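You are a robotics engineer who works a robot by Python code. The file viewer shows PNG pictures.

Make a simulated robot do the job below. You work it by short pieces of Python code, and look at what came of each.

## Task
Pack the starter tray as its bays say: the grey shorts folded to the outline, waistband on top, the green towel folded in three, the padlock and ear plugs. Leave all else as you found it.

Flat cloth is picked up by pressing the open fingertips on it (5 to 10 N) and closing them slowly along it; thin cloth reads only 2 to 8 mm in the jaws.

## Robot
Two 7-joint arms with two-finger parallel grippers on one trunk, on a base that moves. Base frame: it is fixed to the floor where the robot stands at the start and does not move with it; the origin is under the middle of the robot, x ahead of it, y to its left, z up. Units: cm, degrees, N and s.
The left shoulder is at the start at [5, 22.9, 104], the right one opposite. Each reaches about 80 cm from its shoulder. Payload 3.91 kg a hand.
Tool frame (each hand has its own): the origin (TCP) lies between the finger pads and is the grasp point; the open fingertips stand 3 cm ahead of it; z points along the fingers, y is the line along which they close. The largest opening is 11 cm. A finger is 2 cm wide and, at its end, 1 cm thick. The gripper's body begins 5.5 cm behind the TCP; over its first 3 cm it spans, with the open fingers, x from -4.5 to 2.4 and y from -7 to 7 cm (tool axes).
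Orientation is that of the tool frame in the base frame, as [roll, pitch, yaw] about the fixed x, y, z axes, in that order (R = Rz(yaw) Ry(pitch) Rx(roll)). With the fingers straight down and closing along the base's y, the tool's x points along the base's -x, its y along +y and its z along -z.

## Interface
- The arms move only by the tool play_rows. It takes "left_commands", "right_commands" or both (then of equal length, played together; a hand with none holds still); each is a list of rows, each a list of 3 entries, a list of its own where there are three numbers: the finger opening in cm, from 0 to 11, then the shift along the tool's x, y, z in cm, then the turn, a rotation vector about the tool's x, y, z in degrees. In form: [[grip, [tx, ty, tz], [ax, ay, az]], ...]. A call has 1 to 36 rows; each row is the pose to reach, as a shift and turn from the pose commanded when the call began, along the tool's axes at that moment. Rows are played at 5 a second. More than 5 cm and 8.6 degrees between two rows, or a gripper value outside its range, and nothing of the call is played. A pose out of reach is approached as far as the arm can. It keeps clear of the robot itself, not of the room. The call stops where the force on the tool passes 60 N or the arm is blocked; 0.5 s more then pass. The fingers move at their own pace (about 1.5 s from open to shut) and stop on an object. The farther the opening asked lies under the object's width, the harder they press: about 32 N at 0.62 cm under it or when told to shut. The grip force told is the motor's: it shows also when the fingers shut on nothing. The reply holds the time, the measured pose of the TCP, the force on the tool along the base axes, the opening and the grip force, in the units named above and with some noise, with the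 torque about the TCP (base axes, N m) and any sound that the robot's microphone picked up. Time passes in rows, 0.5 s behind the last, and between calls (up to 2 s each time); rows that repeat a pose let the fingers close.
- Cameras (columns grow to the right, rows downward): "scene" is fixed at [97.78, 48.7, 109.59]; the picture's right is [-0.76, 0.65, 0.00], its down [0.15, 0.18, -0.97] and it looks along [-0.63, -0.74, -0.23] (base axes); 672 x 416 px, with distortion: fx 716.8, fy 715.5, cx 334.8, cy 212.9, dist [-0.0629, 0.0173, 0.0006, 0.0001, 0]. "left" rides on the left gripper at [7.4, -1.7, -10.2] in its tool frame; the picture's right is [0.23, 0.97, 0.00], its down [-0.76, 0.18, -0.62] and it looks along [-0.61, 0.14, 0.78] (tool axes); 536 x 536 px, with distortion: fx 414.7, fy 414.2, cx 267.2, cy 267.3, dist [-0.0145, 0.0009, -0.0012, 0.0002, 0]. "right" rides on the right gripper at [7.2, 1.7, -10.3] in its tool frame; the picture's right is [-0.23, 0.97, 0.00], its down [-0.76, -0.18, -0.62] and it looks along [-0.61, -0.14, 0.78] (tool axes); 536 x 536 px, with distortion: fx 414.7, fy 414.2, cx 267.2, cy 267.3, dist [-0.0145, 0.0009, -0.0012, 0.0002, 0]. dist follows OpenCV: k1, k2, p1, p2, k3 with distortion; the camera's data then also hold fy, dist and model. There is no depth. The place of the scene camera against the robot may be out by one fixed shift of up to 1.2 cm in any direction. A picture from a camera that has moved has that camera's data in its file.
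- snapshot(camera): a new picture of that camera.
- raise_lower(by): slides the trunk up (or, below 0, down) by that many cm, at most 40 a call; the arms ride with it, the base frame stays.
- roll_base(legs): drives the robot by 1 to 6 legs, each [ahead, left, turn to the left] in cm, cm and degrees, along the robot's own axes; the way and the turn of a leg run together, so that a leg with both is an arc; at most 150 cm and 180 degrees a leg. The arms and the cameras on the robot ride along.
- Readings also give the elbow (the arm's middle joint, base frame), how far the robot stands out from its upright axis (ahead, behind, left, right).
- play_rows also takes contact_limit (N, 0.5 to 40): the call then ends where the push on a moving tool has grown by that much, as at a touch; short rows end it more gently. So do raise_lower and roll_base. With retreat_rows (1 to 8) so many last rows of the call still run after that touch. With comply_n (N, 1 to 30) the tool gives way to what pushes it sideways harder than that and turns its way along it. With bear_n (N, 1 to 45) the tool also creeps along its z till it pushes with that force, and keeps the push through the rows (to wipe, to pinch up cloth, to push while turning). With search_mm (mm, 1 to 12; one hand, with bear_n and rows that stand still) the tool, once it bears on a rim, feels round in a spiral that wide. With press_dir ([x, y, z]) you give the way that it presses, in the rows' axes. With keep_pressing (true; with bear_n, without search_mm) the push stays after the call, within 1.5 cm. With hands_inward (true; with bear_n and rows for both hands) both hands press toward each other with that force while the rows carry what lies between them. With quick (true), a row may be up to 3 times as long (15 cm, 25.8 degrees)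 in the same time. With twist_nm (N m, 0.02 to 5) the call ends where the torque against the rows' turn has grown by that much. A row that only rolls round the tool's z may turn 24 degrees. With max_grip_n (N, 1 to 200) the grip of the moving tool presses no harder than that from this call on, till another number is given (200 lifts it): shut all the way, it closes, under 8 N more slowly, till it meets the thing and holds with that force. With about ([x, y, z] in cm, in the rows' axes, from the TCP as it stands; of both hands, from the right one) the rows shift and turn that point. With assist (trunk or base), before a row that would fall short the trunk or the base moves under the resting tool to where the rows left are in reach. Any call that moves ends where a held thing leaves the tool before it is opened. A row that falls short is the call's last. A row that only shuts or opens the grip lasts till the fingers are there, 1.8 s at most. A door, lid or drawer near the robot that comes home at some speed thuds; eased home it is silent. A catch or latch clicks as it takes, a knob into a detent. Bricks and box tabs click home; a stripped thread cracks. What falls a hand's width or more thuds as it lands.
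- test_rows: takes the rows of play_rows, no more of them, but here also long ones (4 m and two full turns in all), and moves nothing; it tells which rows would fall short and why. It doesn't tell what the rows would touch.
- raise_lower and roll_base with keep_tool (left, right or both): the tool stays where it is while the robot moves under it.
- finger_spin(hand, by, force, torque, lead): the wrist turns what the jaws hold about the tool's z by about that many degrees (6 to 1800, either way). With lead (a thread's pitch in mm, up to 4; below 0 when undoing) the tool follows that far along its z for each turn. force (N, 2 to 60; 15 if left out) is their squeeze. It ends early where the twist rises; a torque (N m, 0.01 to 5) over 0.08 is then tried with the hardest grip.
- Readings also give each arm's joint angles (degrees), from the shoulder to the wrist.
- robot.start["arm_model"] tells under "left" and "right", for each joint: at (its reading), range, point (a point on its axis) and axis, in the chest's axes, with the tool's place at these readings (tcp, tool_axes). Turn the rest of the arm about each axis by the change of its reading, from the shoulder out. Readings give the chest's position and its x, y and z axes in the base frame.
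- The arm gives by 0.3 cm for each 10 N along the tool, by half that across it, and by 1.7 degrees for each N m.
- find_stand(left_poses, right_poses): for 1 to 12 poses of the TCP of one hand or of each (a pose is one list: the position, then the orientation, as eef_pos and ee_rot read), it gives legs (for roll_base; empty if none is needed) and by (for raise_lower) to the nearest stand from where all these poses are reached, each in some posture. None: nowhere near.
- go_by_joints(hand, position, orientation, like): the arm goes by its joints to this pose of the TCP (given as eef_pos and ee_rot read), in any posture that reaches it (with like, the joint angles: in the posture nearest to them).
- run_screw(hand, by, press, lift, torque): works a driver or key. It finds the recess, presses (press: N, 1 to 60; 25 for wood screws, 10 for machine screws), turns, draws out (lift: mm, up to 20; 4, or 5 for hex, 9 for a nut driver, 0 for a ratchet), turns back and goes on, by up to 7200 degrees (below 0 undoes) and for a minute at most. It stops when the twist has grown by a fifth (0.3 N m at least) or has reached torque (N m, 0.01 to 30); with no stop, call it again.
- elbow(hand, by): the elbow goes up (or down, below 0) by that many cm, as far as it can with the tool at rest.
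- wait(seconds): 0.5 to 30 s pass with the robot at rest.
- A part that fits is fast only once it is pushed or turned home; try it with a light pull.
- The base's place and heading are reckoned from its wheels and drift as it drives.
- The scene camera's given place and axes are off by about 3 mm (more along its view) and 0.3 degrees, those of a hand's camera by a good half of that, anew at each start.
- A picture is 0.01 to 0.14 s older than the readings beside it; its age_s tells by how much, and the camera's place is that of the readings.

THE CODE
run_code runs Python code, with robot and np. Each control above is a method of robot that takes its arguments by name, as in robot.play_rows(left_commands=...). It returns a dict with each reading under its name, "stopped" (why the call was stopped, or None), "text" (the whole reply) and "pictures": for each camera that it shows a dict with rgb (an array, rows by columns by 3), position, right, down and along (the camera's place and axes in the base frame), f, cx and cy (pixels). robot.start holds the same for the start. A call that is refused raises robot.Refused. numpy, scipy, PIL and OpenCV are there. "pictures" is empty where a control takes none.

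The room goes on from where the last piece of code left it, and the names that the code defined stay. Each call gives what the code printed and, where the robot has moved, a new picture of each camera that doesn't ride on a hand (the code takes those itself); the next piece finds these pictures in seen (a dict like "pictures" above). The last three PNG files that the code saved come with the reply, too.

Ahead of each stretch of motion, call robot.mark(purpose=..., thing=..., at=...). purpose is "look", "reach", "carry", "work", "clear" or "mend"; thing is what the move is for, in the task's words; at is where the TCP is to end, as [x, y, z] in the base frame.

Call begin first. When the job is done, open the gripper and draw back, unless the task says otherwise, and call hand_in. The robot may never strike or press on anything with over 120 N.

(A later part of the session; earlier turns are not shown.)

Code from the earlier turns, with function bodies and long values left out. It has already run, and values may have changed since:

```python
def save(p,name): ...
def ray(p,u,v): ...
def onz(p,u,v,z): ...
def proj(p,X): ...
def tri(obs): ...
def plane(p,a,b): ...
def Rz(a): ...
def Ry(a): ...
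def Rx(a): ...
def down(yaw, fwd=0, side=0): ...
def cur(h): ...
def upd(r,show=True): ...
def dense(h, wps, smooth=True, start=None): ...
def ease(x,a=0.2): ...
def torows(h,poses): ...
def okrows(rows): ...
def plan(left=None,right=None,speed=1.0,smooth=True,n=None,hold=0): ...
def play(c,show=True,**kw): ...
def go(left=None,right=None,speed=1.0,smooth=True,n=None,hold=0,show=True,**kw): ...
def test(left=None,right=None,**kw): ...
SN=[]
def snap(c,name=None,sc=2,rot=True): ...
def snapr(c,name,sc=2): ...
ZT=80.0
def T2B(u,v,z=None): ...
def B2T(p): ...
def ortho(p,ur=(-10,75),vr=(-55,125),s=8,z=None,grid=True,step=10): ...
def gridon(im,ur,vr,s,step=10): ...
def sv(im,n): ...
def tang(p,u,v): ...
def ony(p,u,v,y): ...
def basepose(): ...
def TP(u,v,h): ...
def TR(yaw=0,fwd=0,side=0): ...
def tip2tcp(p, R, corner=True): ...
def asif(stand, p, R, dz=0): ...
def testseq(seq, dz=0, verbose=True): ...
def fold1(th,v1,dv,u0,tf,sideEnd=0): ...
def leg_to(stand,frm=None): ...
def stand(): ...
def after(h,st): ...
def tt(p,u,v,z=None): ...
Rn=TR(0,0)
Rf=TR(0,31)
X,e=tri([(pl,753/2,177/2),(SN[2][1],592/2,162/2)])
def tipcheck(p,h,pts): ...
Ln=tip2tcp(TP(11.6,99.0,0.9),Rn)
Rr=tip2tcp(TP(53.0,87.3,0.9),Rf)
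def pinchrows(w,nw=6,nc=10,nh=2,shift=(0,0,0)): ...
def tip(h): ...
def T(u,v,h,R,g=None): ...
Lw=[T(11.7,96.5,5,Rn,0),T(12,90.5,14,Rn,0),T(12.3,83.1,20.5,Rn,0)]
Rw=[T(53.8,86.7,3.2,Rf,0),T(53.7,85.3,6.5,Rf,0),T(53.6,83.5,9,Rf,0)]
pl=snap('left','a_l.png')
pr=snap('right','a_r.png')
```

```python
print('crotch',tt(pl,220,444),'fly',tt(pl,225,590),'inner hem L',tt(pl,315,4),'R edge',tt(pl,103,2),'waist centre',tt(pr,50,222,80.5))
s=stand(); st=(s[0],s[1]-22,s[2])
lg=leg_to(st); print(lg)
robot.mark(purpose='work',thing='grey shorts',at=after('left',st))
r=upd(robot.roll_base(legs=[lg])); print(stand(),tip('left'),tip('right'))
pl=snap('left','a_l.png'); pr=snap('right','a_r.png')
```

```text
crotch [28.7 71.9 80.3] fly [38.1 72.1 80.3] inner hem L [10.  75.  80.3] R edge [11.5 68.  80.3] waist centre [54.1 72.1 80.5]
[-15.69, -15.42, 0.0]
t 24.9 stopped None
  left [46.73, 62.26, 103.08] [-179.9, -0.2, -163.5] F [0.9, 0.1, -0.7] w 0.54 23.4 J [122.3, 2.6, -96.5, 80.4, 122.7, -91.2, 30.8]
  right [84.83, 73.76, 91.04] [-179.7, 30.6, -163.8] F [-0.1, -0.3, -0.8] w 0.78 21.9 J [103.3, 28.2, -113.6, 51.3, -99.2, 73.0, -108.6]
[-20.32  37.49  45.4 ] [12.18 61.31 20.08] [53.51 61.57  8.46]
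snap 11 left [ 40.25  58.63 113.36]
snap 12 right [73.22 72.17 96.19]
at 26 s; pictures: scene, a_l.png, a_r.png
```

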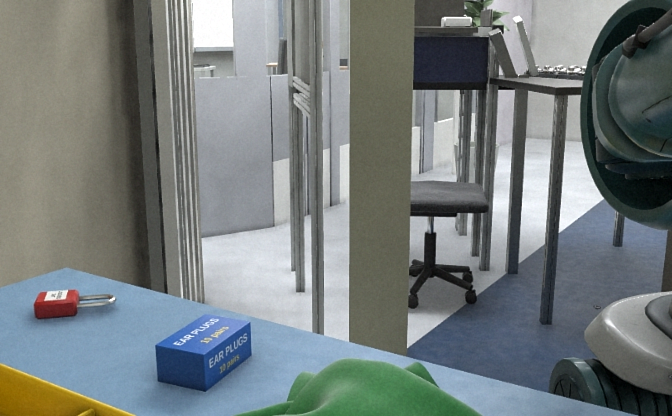

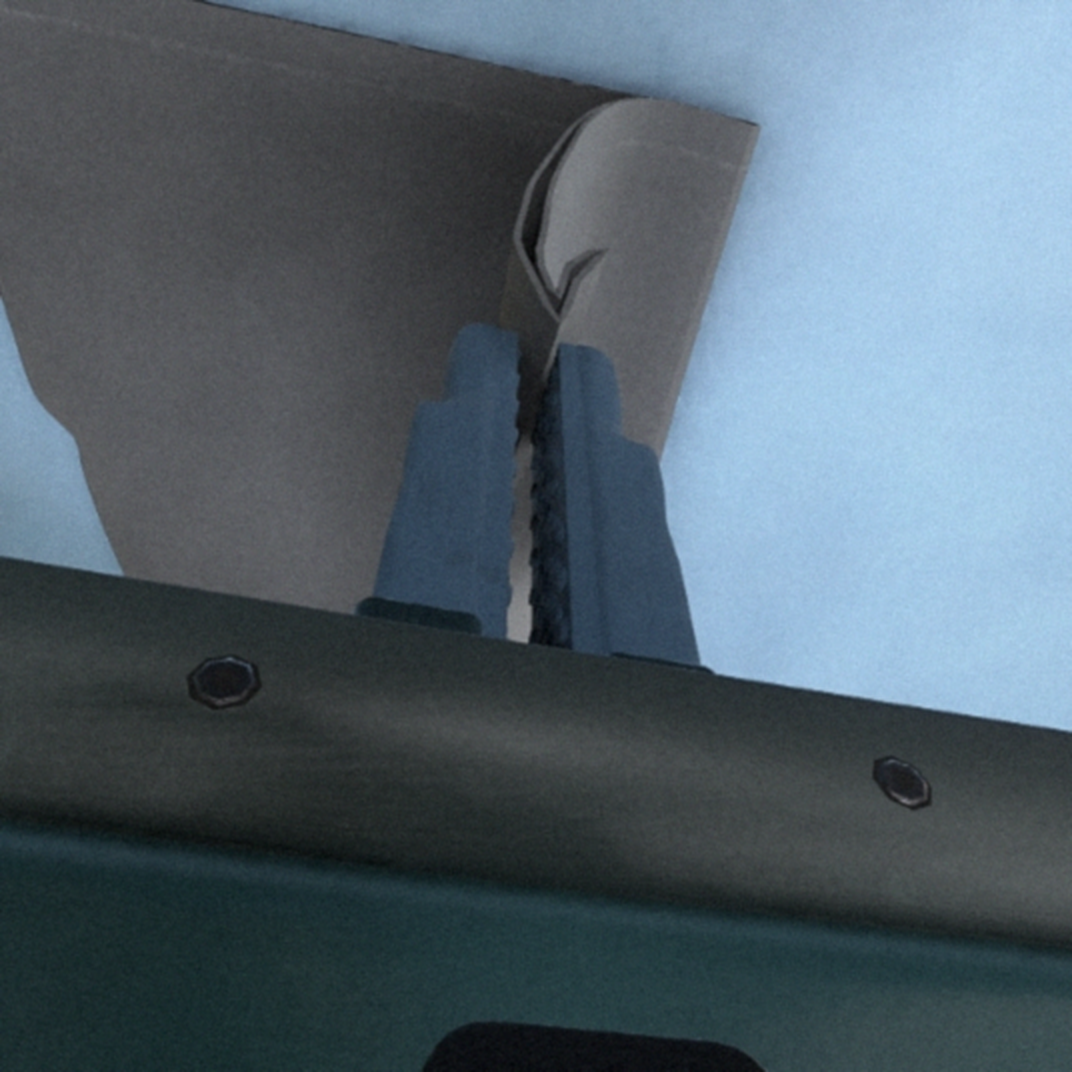

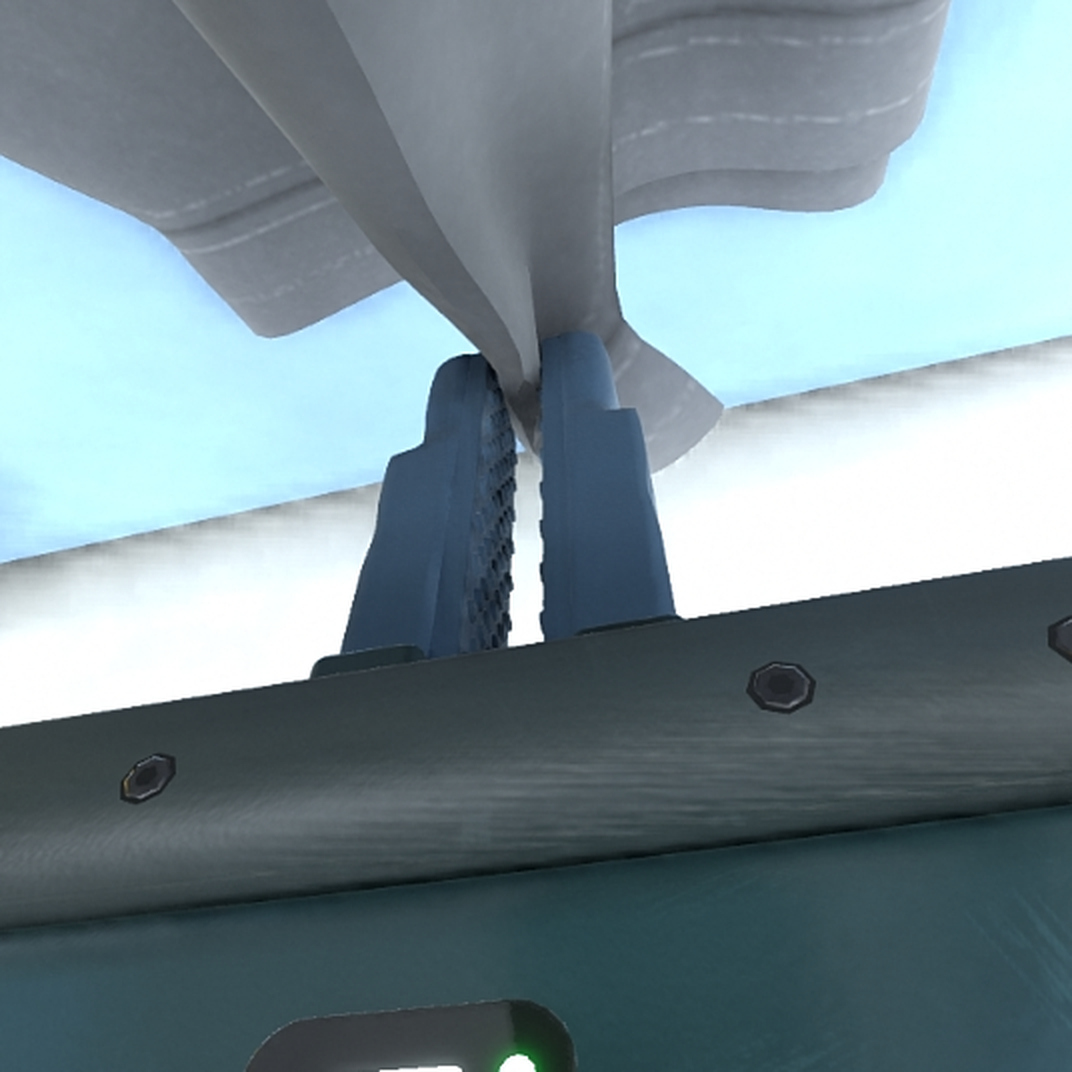

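```python
print('notch',tt(pl,77,442),tt(pl,35,395),'edge',tt(pl,0,295),'hem',tt(pl,205,2),tt(pl,560,78),'top inner hem',tt(pl,759,126),tt(pl,662,452))
print('waist R corner',tt(pr,262,336,81.5),'junction',tt(pr,160,232,81),'fold',tt(pr,885,185,80.8))
print('orig notch',tt(SN[3][1],253,208),tt(SN[3][1],232,168),'centre',tt(SN[3][1],668,314),'waist',tt(SN[3][1],334,529,81.5),tt(SN[3][1],334,490,81))
for side in (0,15,25):
    Ra=TR(0,0,side);Rb=TR(0,25,side)
    Lw=[T(12,53,12,TR(0,0,side*.5),0),T(11.7,46,1.5,Ra,0)]; Rw=[T(53.7,59,5.5,TR(0,28,side*.5),0),T(53.8,57.5,2,Rb,0)]
    test(Lw,Rw,speed=0.6)
```

```text
notch [29.9 43.4 80.3] [27.7 41.8 80.3] edge [23.1 41.  80.3] hem [10.6 49.5 80.3] [10.1 61.8 80.3] top inner hem [ 9.9 69.2 80.3] [24.2 70.3 80.3]
waist R corner [58.6 53.2 81.5] junction [54.6 52.7 81. ] fold [59.1 70.7 80.8]
orig notch [29.8 40.8 80.3] [27.6 39.4 80.3] centre [29.3 69.2 80.3] waist [57.8 50.1 81.5] [53.3 49.4 81. ]
12 rows: every row is in reach
12 rows: left hand would fall short: row 12 (row 12: joint 2 at its end (1 is at the shoulder); short by 0.7 cm and 1.0 degrees; the last pose is in reach with the trunk moved by -10.0 cm; with assist the robot looks for a place from which the rows are in reach)
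12 rows: left hand would fall short: row 10, 11, 12 (row 10: joint 2 at its end (1 is at the shoulder); short by 2.8 cm and 3.0 degrees; no clear posture reaches the last pose from here; it does with the base -7.1 cm ahead and -7.1 to the left; it does with the tool turned by [-14.0, -4.0, 0.0] degrees about the base axes; with assist the robot looks for a place from which the rows are in reach)
at 26 s; pictures: scene
```

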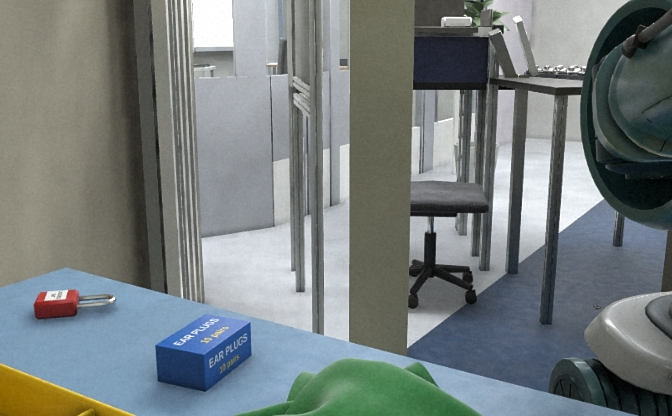

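```python
Ra=TR(0,-6,12);Rb=TR(0,25,20)
Lw=[T(12.8,52.5,12,TR(0,-3,6),0),T(13.2,45.5,1.4,Ra,0)]; Rw=[T(54,59,5.5,TR(0,28,10),0),T(54.5,57.3,2.0,Rb,0)]
r=test(Lw,Rw,speed=0.55)
if 'every row' in r['text']:
    robot.mark(purpose='work',thing='grey shorts',at=list(Lw[-1][0].round(1)))
    go(Lw,Rw,speed=0.55)
    print(tip('left'),tip('right'))
    pl=snap('left','a_l.png'); pr=snap('right','a_r.png')
```

```text
13 rows: left hand would fall short: row 11, 12, 13 (row 11: joint 2 at its end (1 is at the shoulder); short by 1.3 cm and 1.0 degrees; no clear posture reaches the last pose from here; it does with the base -7.1 cm ahead and -7.1 to the left; it does with the tool turned by [-14.0, -4.0, 2.0] degrees about the base axes; with assist the robot looks for a place from which the rows are in reach)
at 26 s; pictures: scene
```

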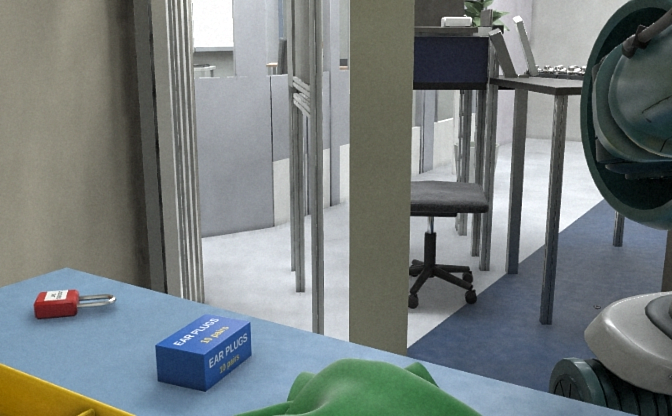

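```python
Ra=TR(0,0,3);Rb=TR(0,25,20)
Lw=[T(12.8,52.5,12,TR(0,0,2),0),T(13.2,45.5,1.4,Ra,0)]
r=test(Lw,Rw,speed=0.55)
if 'every row' in r['text']:
    robot.mark(purpose='work',thing='grey shorts',at=list(Lw[-1][0].round(1)))
    go(Lw,Rw,speed=0.55)
    print(tip('left'),tip('right'))
    pl=snap('left','a_l.png'); pr=snap('right','a_r.png')
```

```text
13 rows: every row is in reach
t 29.0 stopped None
  left [52.24, 47.17, 84.38] [177.1, 0.0, -163.6] F [0.8, 0.9, 0.3] w 0.54 23.5 J [109.4, -22.2, -105.6, 83.7, 109.8, -72.5, 54.6]
  right [87.53, 69.0, 84.57] [160.0, 25.0, -163.4] F [-1.3, -1.0, -0.7] w 0.78 21.6 J [96.8, 49.6, -108.4, 68.3, -95.5, 50.6, -115.5]
  >> ["left joints allow a turn about the tool's z of: [230.0, -40.0]", "right joints allow a turn about the tool's z of: [290.0, -50.0]"]
[13.21 45.43  1.38] [54.42 57.29  2.02]
snap 13 left [45.85 43.   94.56]
snap 14 right [77.55 63.99 90.79]
at 29 s; pictures: scene, a_l.png, a_r.png
```

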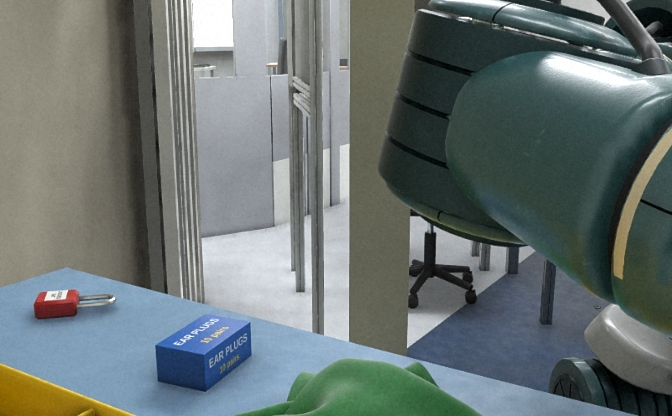

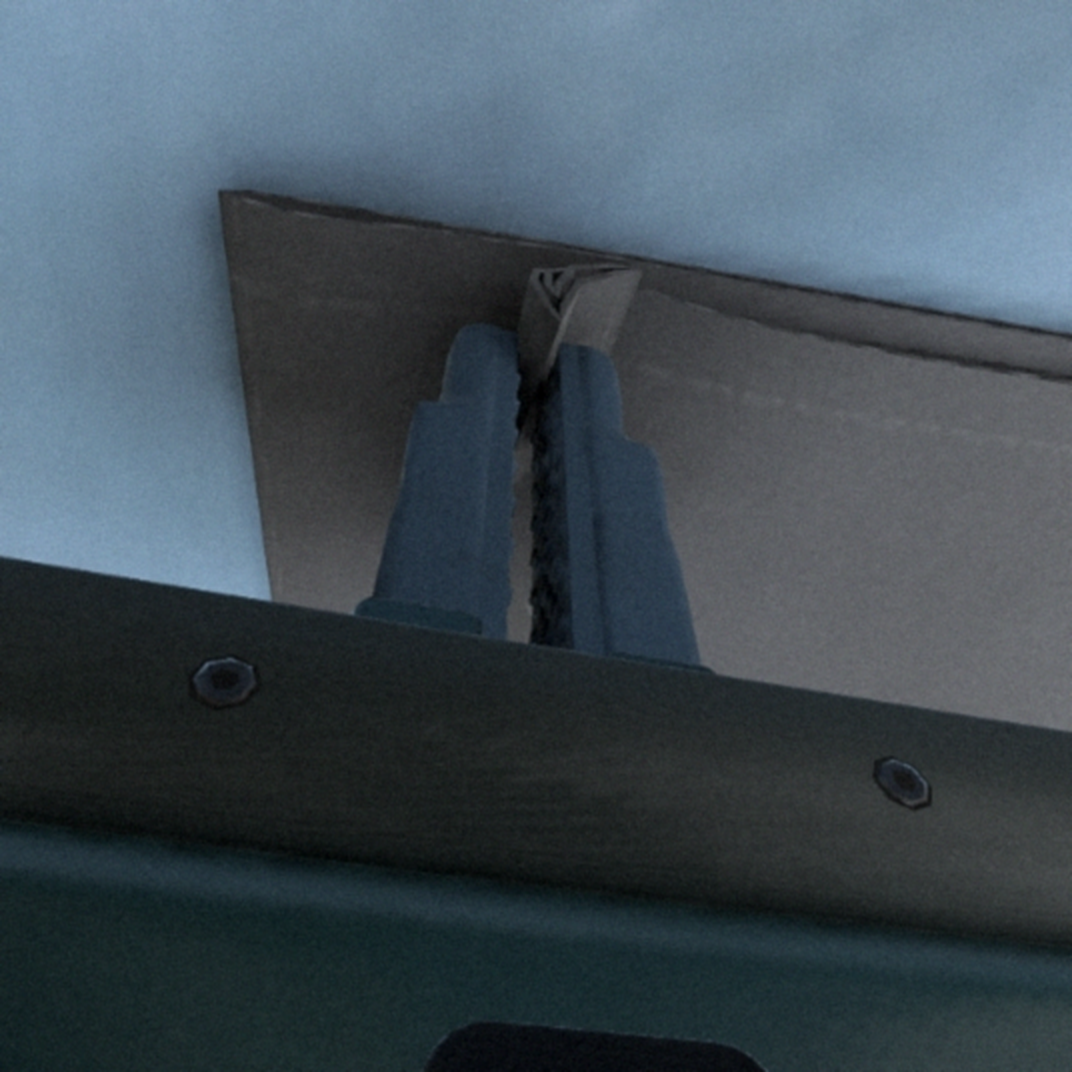

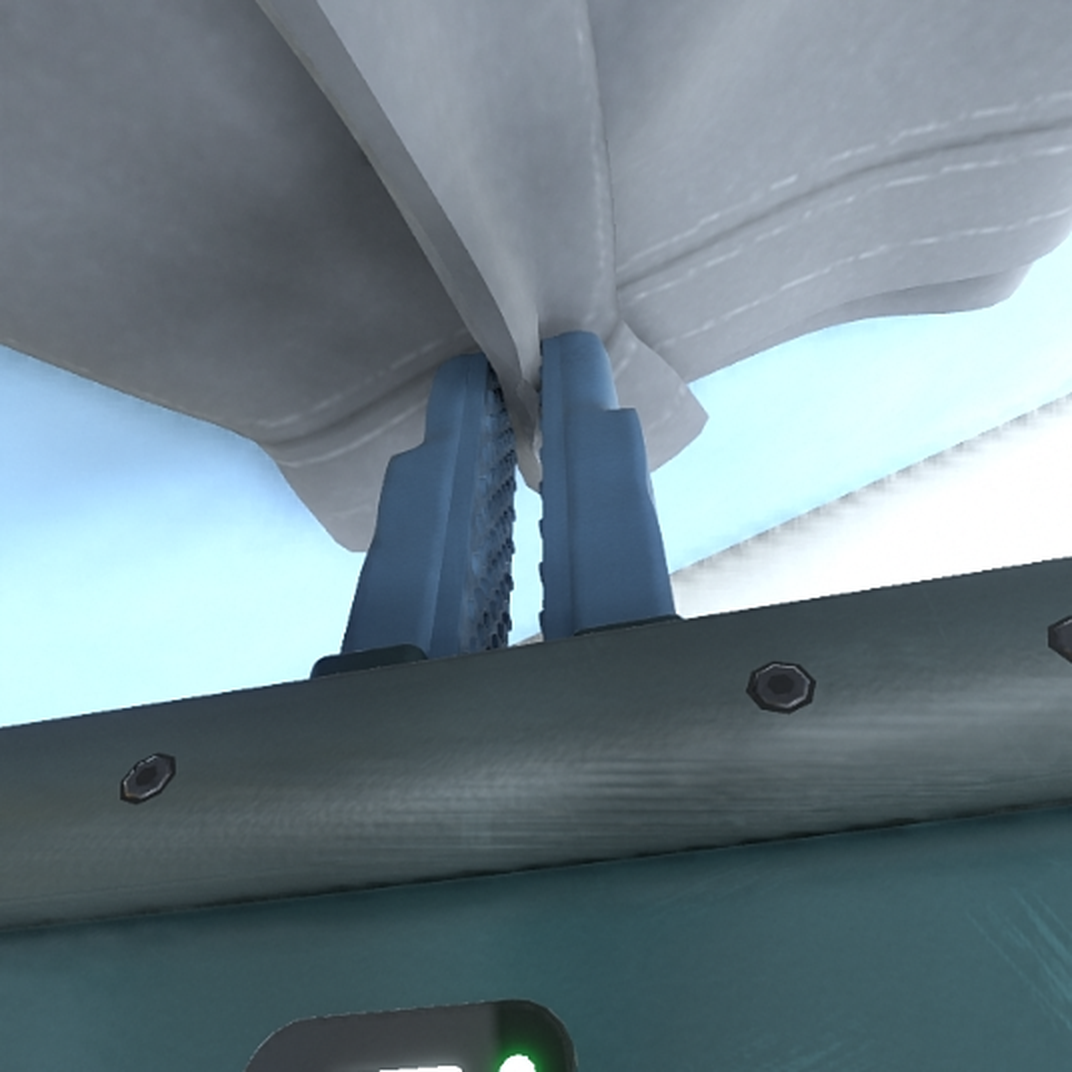

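```python
Lw=[T(12.5,45.4,1.3,Ra,0),T(12.5,45.3,1.5,Ra,5)]
Rw=[T(54.0,57.3,2.0,Rb,0),T(54.0,57.0,2.6,Rb,5)]
robot.mark(purpose='clear',thing='grey shorts',at=list(Lw[-1][0].round(1)))
c={'left_commands':torows('left',[Lw[0],Lw[0]]+[(Lw[1][0],Ra,g) for g in (1.5,3,4.5,5)]),'right_commands':torows('right',[Rw[0],Rw[0]]+[(Rw[0][0]+(Rw[1][0]-Rw[0][0])*g/5,Rb,g) for g in (1.5,3,4.5,5)])}
play(c)
pl=snap('left','a_l.png'); pr=snap('right','a_r.png')
```

```text
t 30.4 stopped None
  left [51.56, 46.85, 84.52] [177.1, 0.2, -163.7] F [-0.1, -0.2, 0.0] w 5.02 0.1 J [109.9, -21.6, -105.2, 85.9, 109.5, -72.2, 56.0]
  right [87.27, 68.61, 85.15] [160.1, 25.0, -163.8] F [0.1, -0.1, -0.6] w 4.96 0.0 J [97.7, 50.5, -108.5, 70.1, -96.3, 51.5, -114.1]
  >> ["left joints allow a turn about the tool's z of: [230.0, -40.0]", "right joints allow a turn about the tool's z of: [290.0, -50.0]"]
snap 15 left [45.15 42.66 94.67]
snap 16 right [77.23 63.7  91.4 ]
at 30 s; pictures: scene, a_l.png, a_r.png
```

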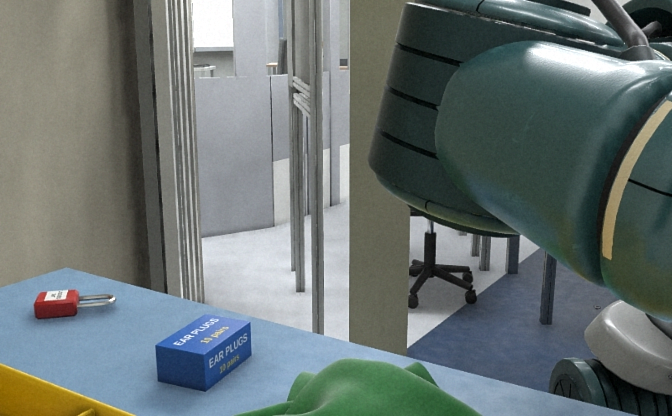

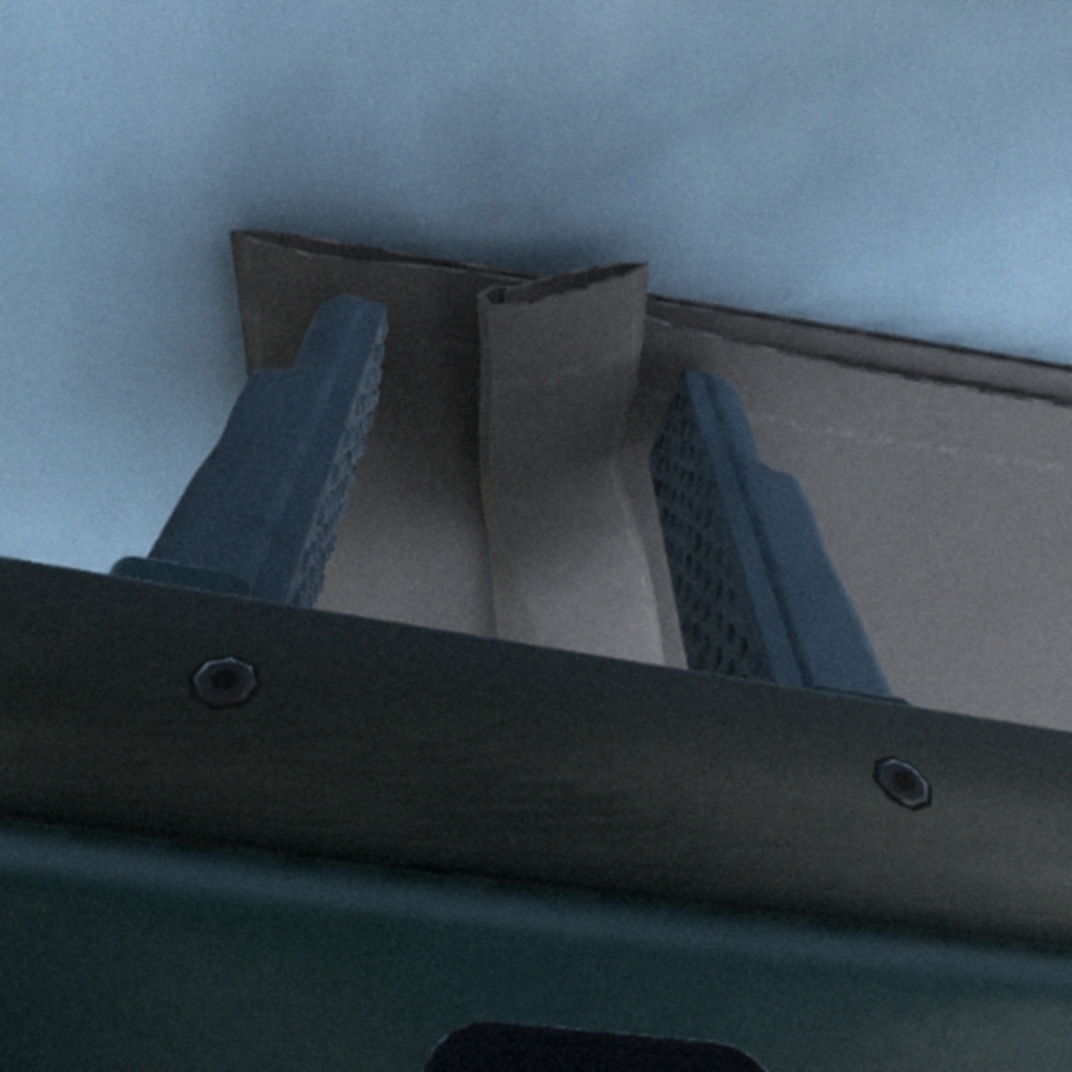

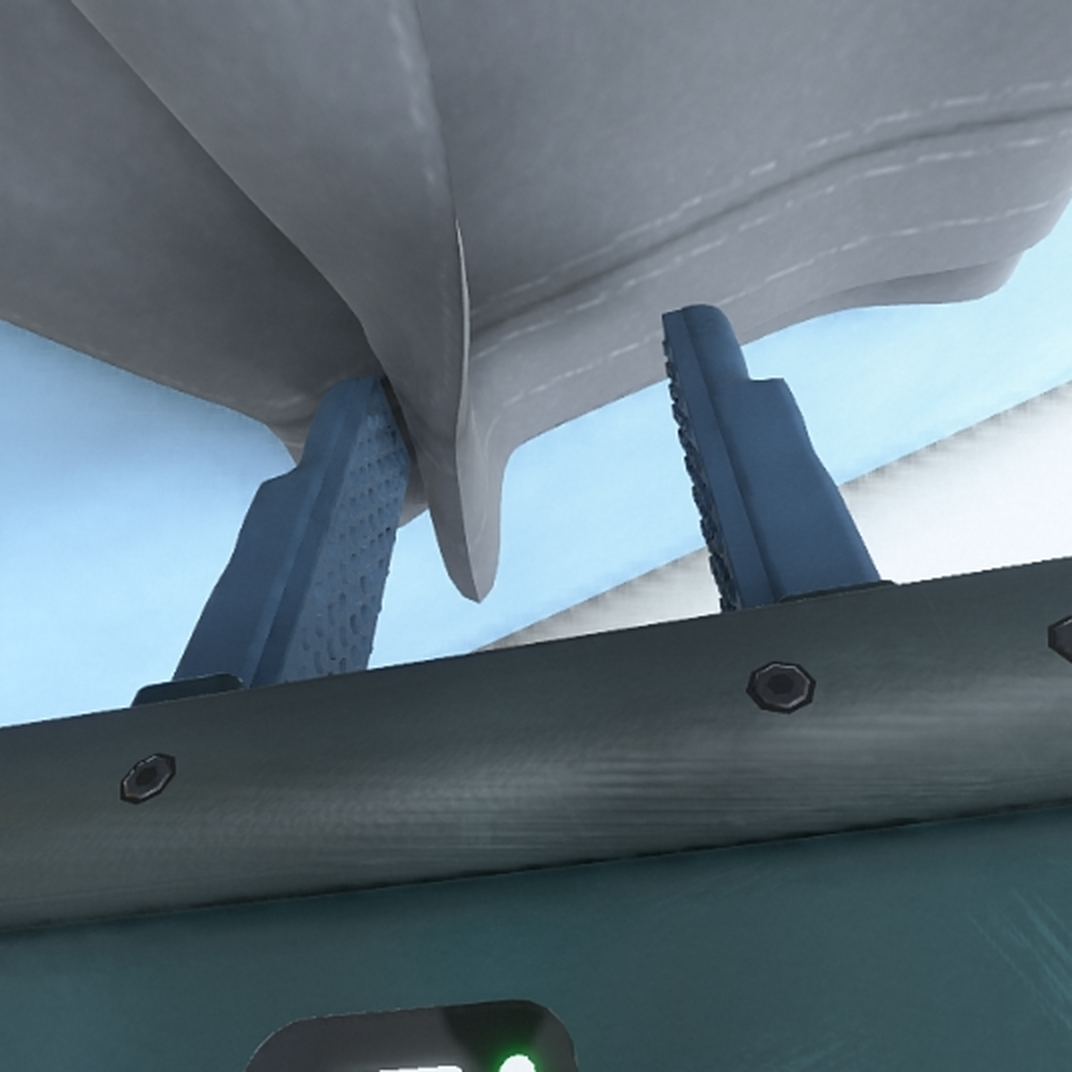

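```python
def F(u,v,h,R,g,sgn=1):
    # pose such that the tip of the finger on the tool's sgn*y side is at (u,v,h)
    return (TP(u,v,h)-R.apply([0,sgn*g/2,3]),R,g)
Lw=[F(12.8,47.6,0.95,TR(0,0,-4),5),F(13,43.5,0.95,TR(0,0,-14),5),F(13,39.0,1.0,TR(0,0,-25),5),F(13,38,6,TR(0,0,-27),5)]
Rw=[F(54,58.3,3.2,TR(0,25,8),5),F(54,55,3.0,TR(0,25,-4),5),F(54,51,3.0,TR(0,25,-12),5),F(53,50,8,TR(0,25,-12),5)]
r=test(Lw,Rw,speed=0.45)
if 'every row' in r['text']:
    robot.mark(purpose='work',thing='grey shorts',at=list(Lw[-1][0].round(1)))
    go(Lw,Rw,speed=0.45)
    pl=snap('left','a_l.png'); pr=snap('right','a_r.png')
```

```text
15 rows: every row is in reach
t 33.8 stopped None
  left [54.36, 39.27, 89.78] [-153.4, 0.0, -163.7] F [0.0, 0.1, -0.4] w 5.02 0.1 J [100.2, -17.5, -93.1, 84.9, 116.6, -63.2, 51.3]
  right [88.22, 60.75, 91.16] [-168.2, 24.9, -163.6] F [0.6, 0.0, -0.4] w 4.96 0.0 J [109.4, 46.0, -116.3, 70.3, -100.8, 85.2, -108.8]
  >> ["left joints allow a turn about the tool's z of: [220.0, -130.0]", "right joints allow a turn about the tool's z of: [280.0, -60.0]"]
snap 17 left [46.51 40.16 99.75]
snap 18 right [76.81 61.32 96.92]
at 34 s; pictures: scene, a_l.png, a_r.png
```

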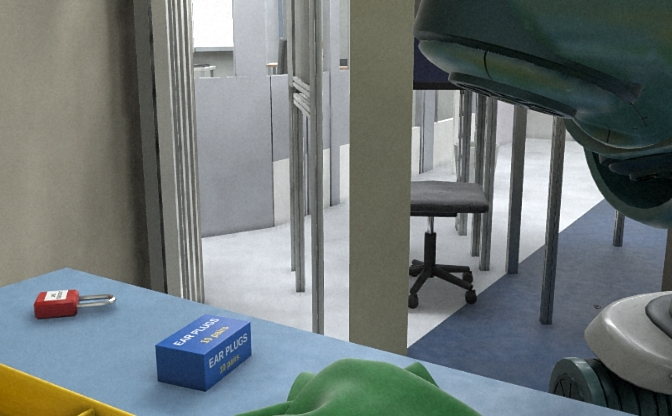

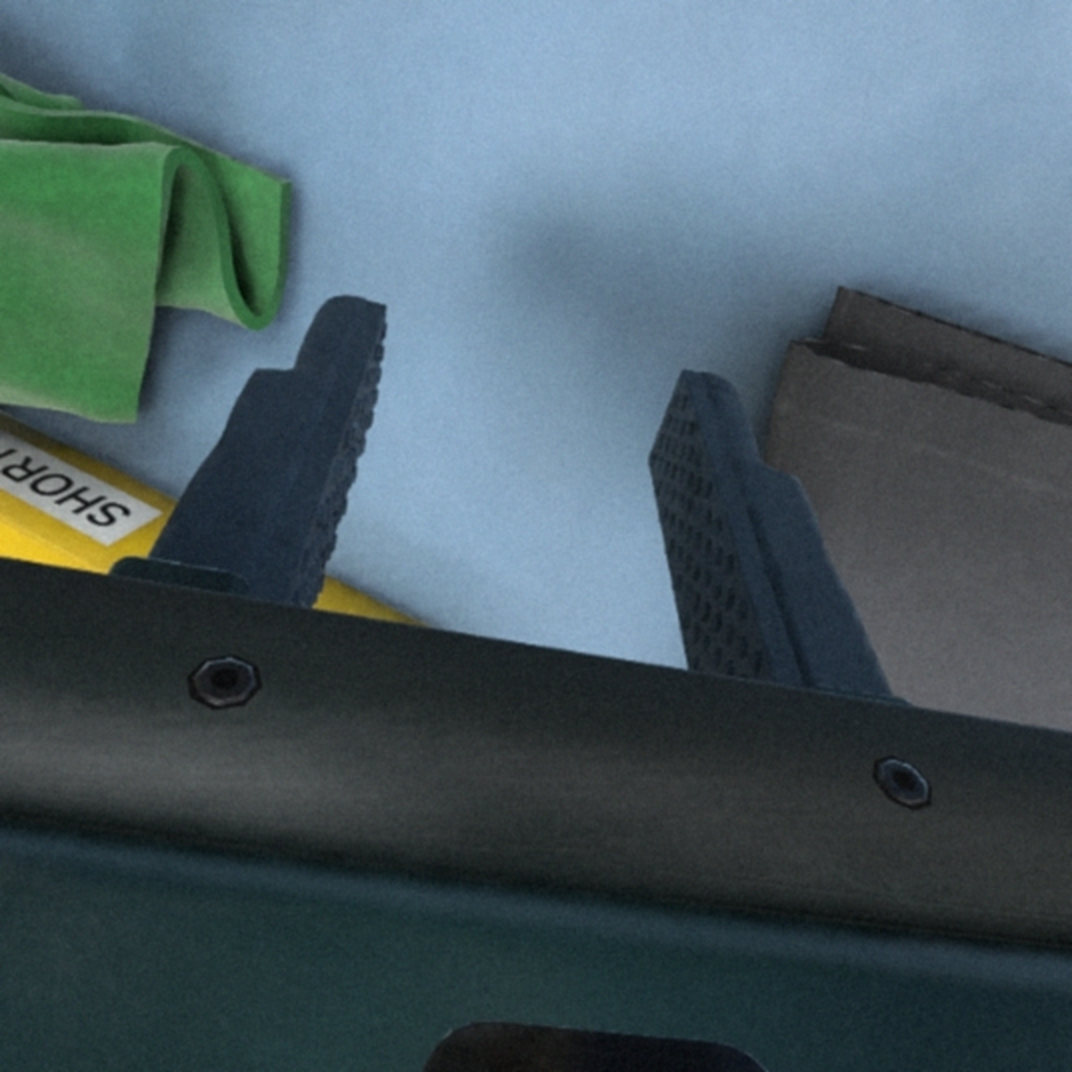

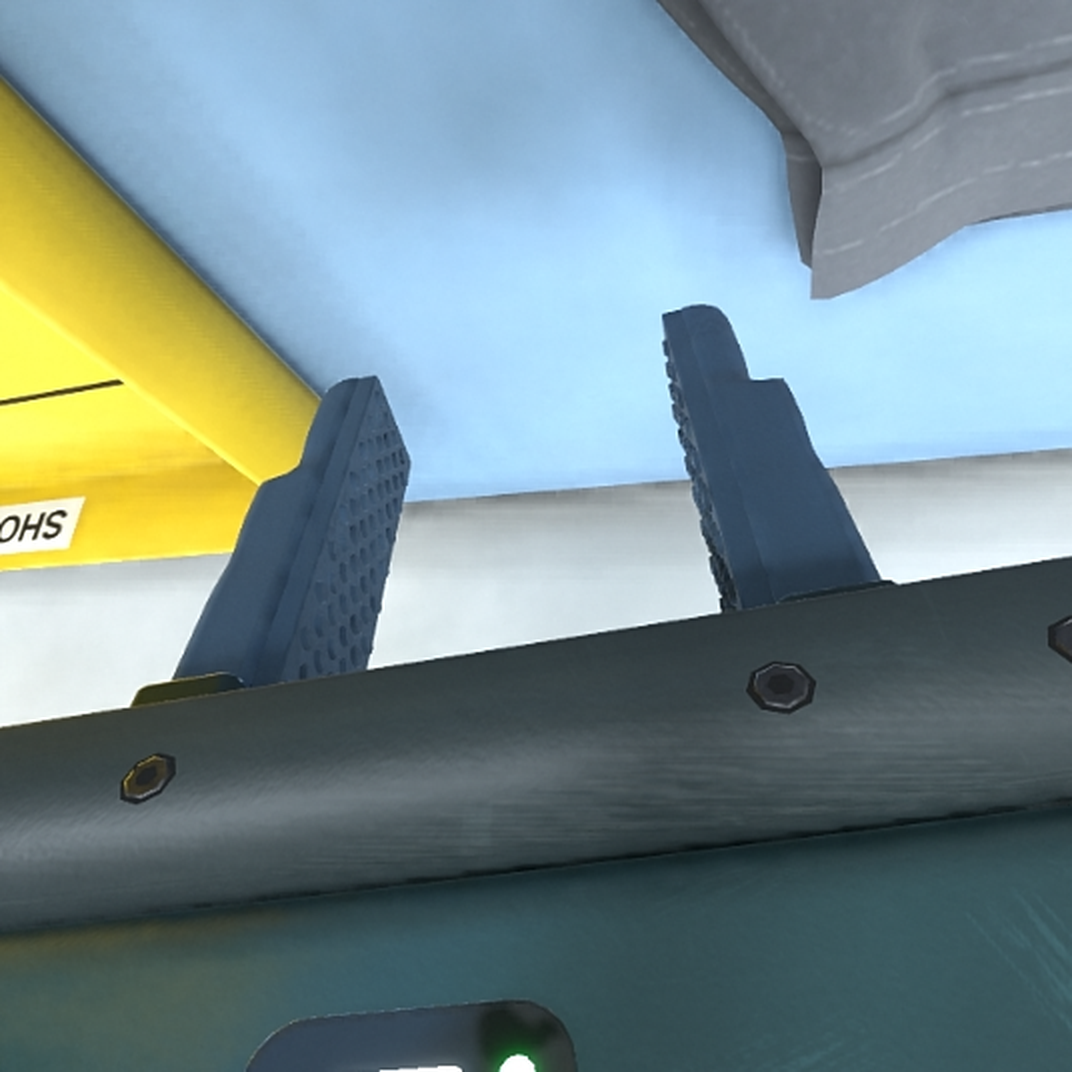

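```python
st3=(-21,57,0)
Lh=asif(st3,*T(33,70,27,TR(-90,0))[:2]); Rh=asif(st3,*T(30,44,30,TR(-10,48))[:2])
Lw=[(cur('left')[0]+[-2,6,9],TR(-15,0,-15),6),(*Lh,7)]; Rw=[(cur('right')[0]+[-5,0,9],TR(10,32,-8),6),(*Rh,7)]
r=test(Lw,Rw,speed=0.9)
print(B2T(Lh[0]),B2T(Rh[0]))
```

```text
17 rows: every row is in reach
[  8.33724363  85.02909267 110.        ] [ 22.92618766  63.34556574 112.00739182]
at 34 s; pictures: scene
```

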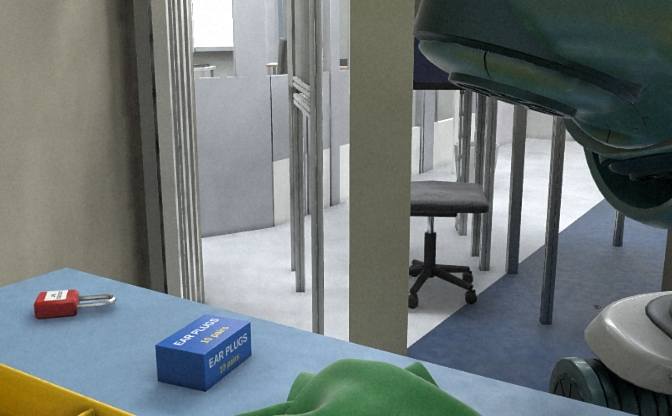

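```python
robot.mark(purpose='reach',thing='grey shorts',at=list(Lh[0].round(1)))
go(Lw,Rw,speed=0.9,show=False)
robot.mark(purpose='reach',thing='grey shorts',at=after('left',st3))
r=upd(robot.roll_base(legs=[leg_to(st3)])); print(stand(),tip('left'),tip('right'))
pl=snap('left','a_l.png'); pr=snap('right','a_r.png')
sv(ortho(pl,ur=(0,70),vr=(20,90),s=14,z=80.5,step=5),'o_l.png')
print(proj(pr,[97.78,48.7,109.59])*2)
```

```text
t 40.3 stopped None
  left [64.3, 76.53, 109.82] [-179.8, 0.1, 106.8] F [-0.2, 0.0, -0.1] w 7.0 0.0 J [119.5, 16.5, -96.1, 54.4, 112.2, -108.3, -49.8]
  right [66.61, 50.51, 111.86] [179.9, 48.0, -173.7] F [0.0, -0.4, -0.4] w 7.02 0.1 J [133.3, 33.3, -100.5, 108.9, -99.4, 86.4, -96.1]
[-21.04  56.57   0.3 ] [33.06 70.04 26.82] [30.14 44.04 29.85]
snap 19 left [ 60.61  83.17 120.09]
snap 20 right [ 53.9   50.76 113.38]
[[519.63562871 526.44961931]]
at 40 s; pictures: scene, a_l.png, a_r.png, o_l.png
```

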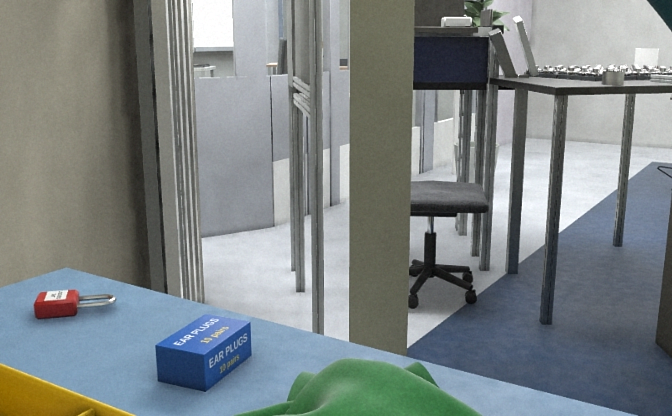

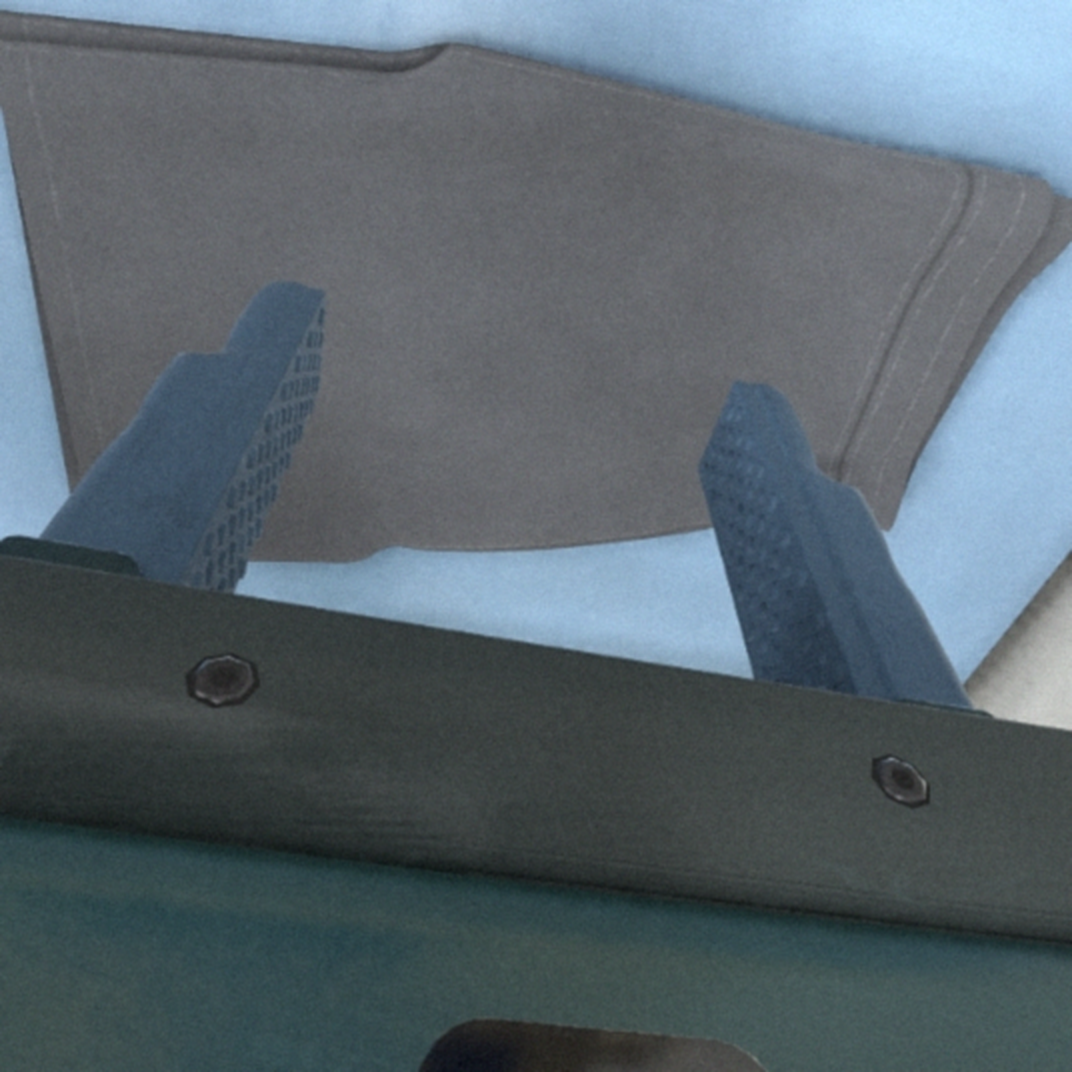

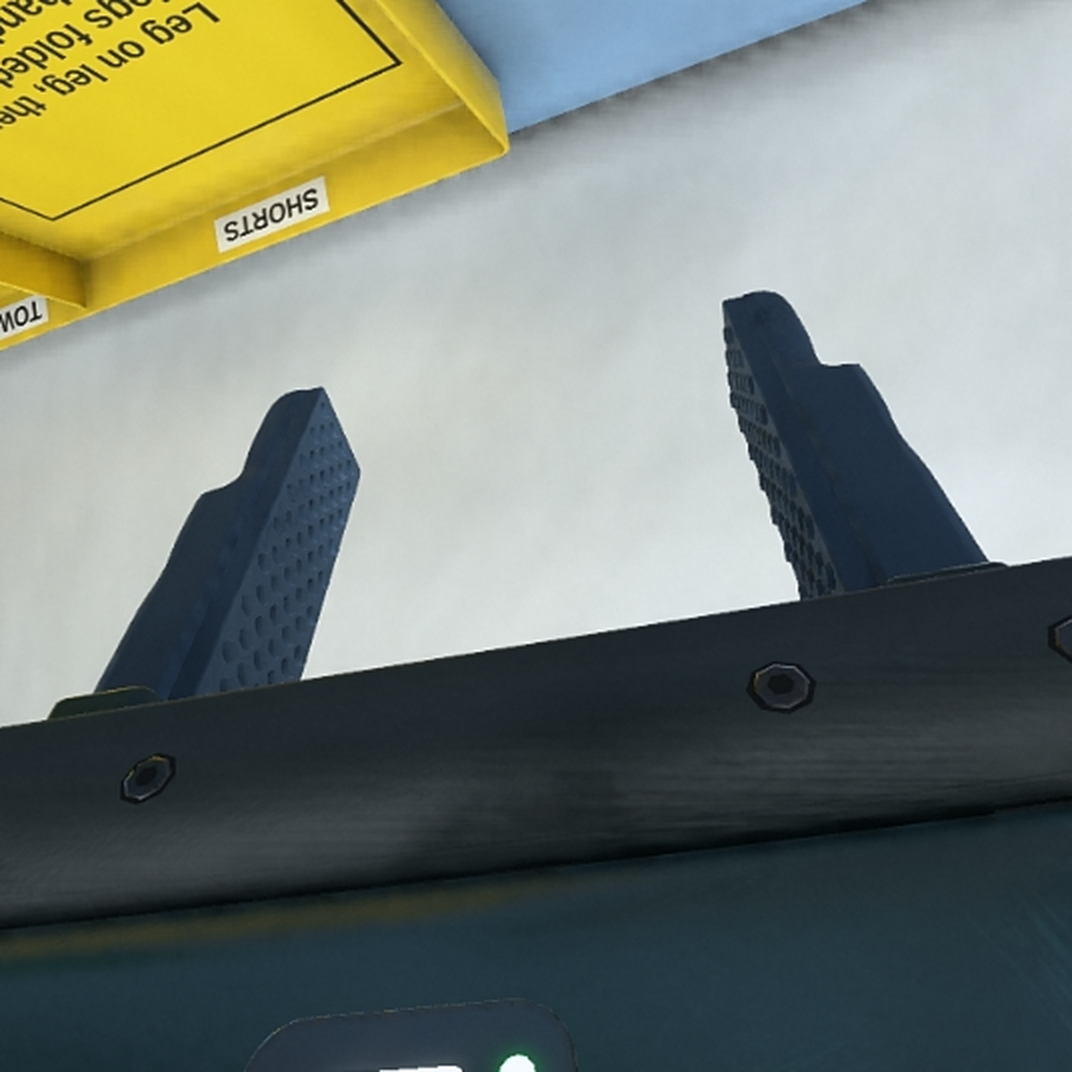

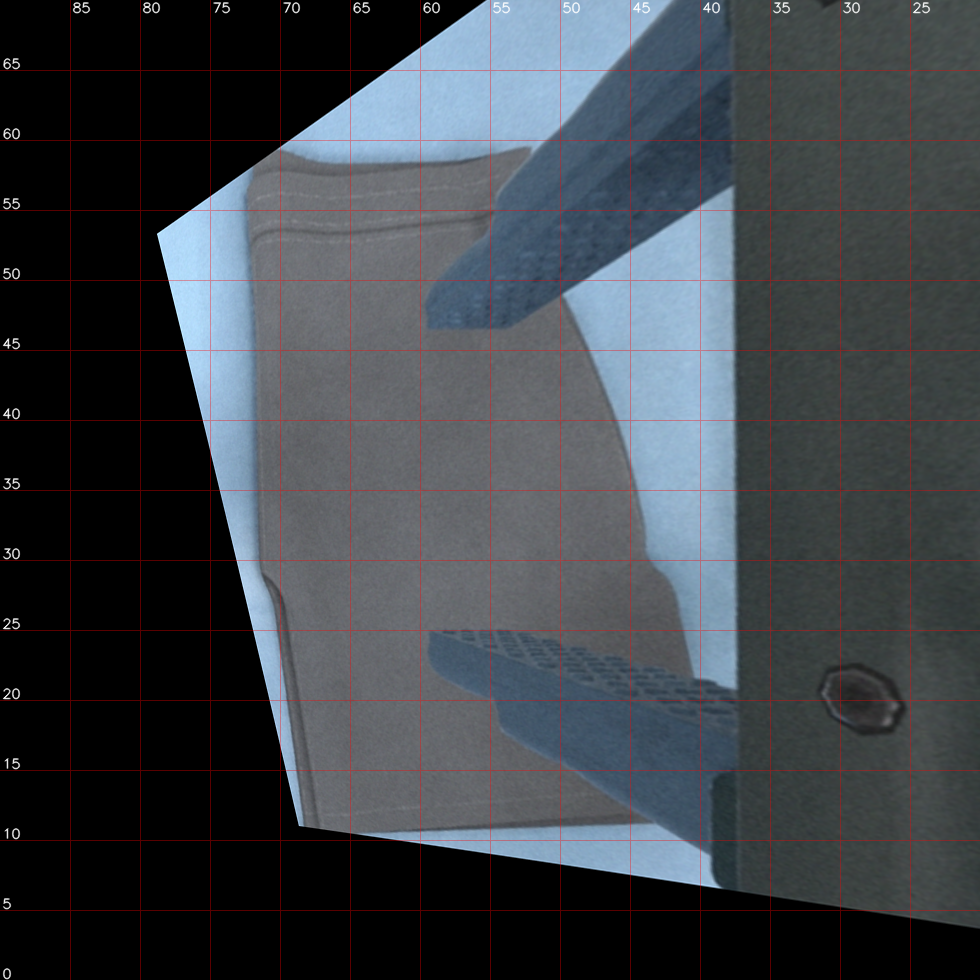

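```python
print('outline far-left',tt(pr,400,65,80.3),'far-right',tt(pr,55,218,80.3),'rim',tt(pr,506,150,84.5))
st4=(-20,16.3,0)
def both(u,vl,h,side,g,du=0.5,dv=21.5): 
    R=TR(-90,0,side); return {'left':T(u,vl,h,R,g),'right':T(u+du,vl-dv,h,R,g)}
s=stand()
seq=[(s,both(33.2,68.8,5,0,6)),(s,both(33.2,68.8,0,0,6)),(s,both(35,68.8,15,10,0)),(s,both(42,68.8,30,40,0)),(st4,both(61,28.3,24,70,0)),(st4,both(49,28.3,13,42,0)),(st4,both(37.3,28.3,2,15,0))]
print(testseq(seq))
b=both(33.2,68.8,5,0,6)
Lw=[b['left']]; Rw=[T(33,46.5,14,TR(-70,12),6),b['right']]
r=test(Lw,Rw,speed=0.9)
```

```text
outline far-left [60.3 30.3 80.3] far-right [61.3  1.1 80.3] rim [65.9 34.4 84.5]
every row is in reach
18 rows: every row is in reach
at 40 s; pictures: scene
```

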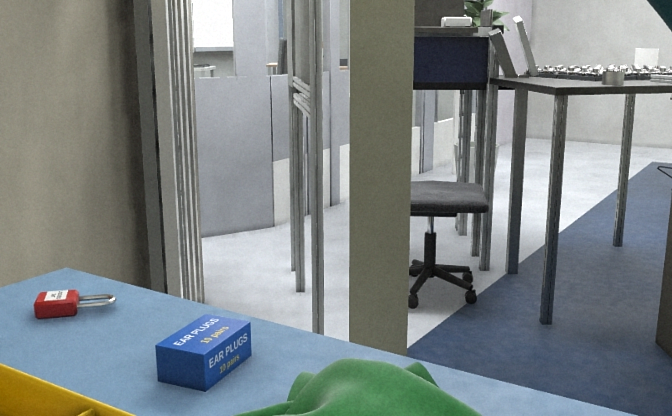

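```python
b=both(33.2,68.8,3,0,6)
Lw=[b['left']]; Rw=[T(33,46.5,14,TR(-70,12),6),b['right']]
robot.mark(purpose='reach',thing='grey shorts',at=list(b['left'][0].round(1)))
go(Lw,Rw,speed=0.9)
pl=snap('left','a_l.png'); pr=snap('right','a_r.png')
sv(np.hstack([ortho(pl,ur=(20,50),vr=(52,78),s=20,z=80.6,step=2),ortho(pr,ur=(20,50),vr=(30,56),s=20,z=80.5,step=2)]),'o_l.png')
```

```text
t 44.3 stopped None
  left [64.75, 75.4, 85.98] [-179.8, -0.2, 106.5] F [-0.4, -0.1, -0.3] w 6.1 0.0 J [99.2, 23.5, -103.1, 75.5, 100.6, -83.3, -39.8]
  right [71.32, 54.89, 86.0] [-179.9, 0.2, 106.3] F [-0.1, 0.1, 0.3] w 6.02 0.0 J [100.8, 19.4, -106.3, 72.4, -76.4, 81.5, -39.2]
  >> ["left joints allow a turn about the tool's z of: [130.0, -220.0]", "right joints allow a turn about the tool's z of: [220.0, -130.0]"]
snap 21 left [61.13 82.01 96.3 ]
snap 22 right [70.84 62.33 96.24]
at 44 s; pictures: scene, a_l.png, a_r.png, o_l.png
```

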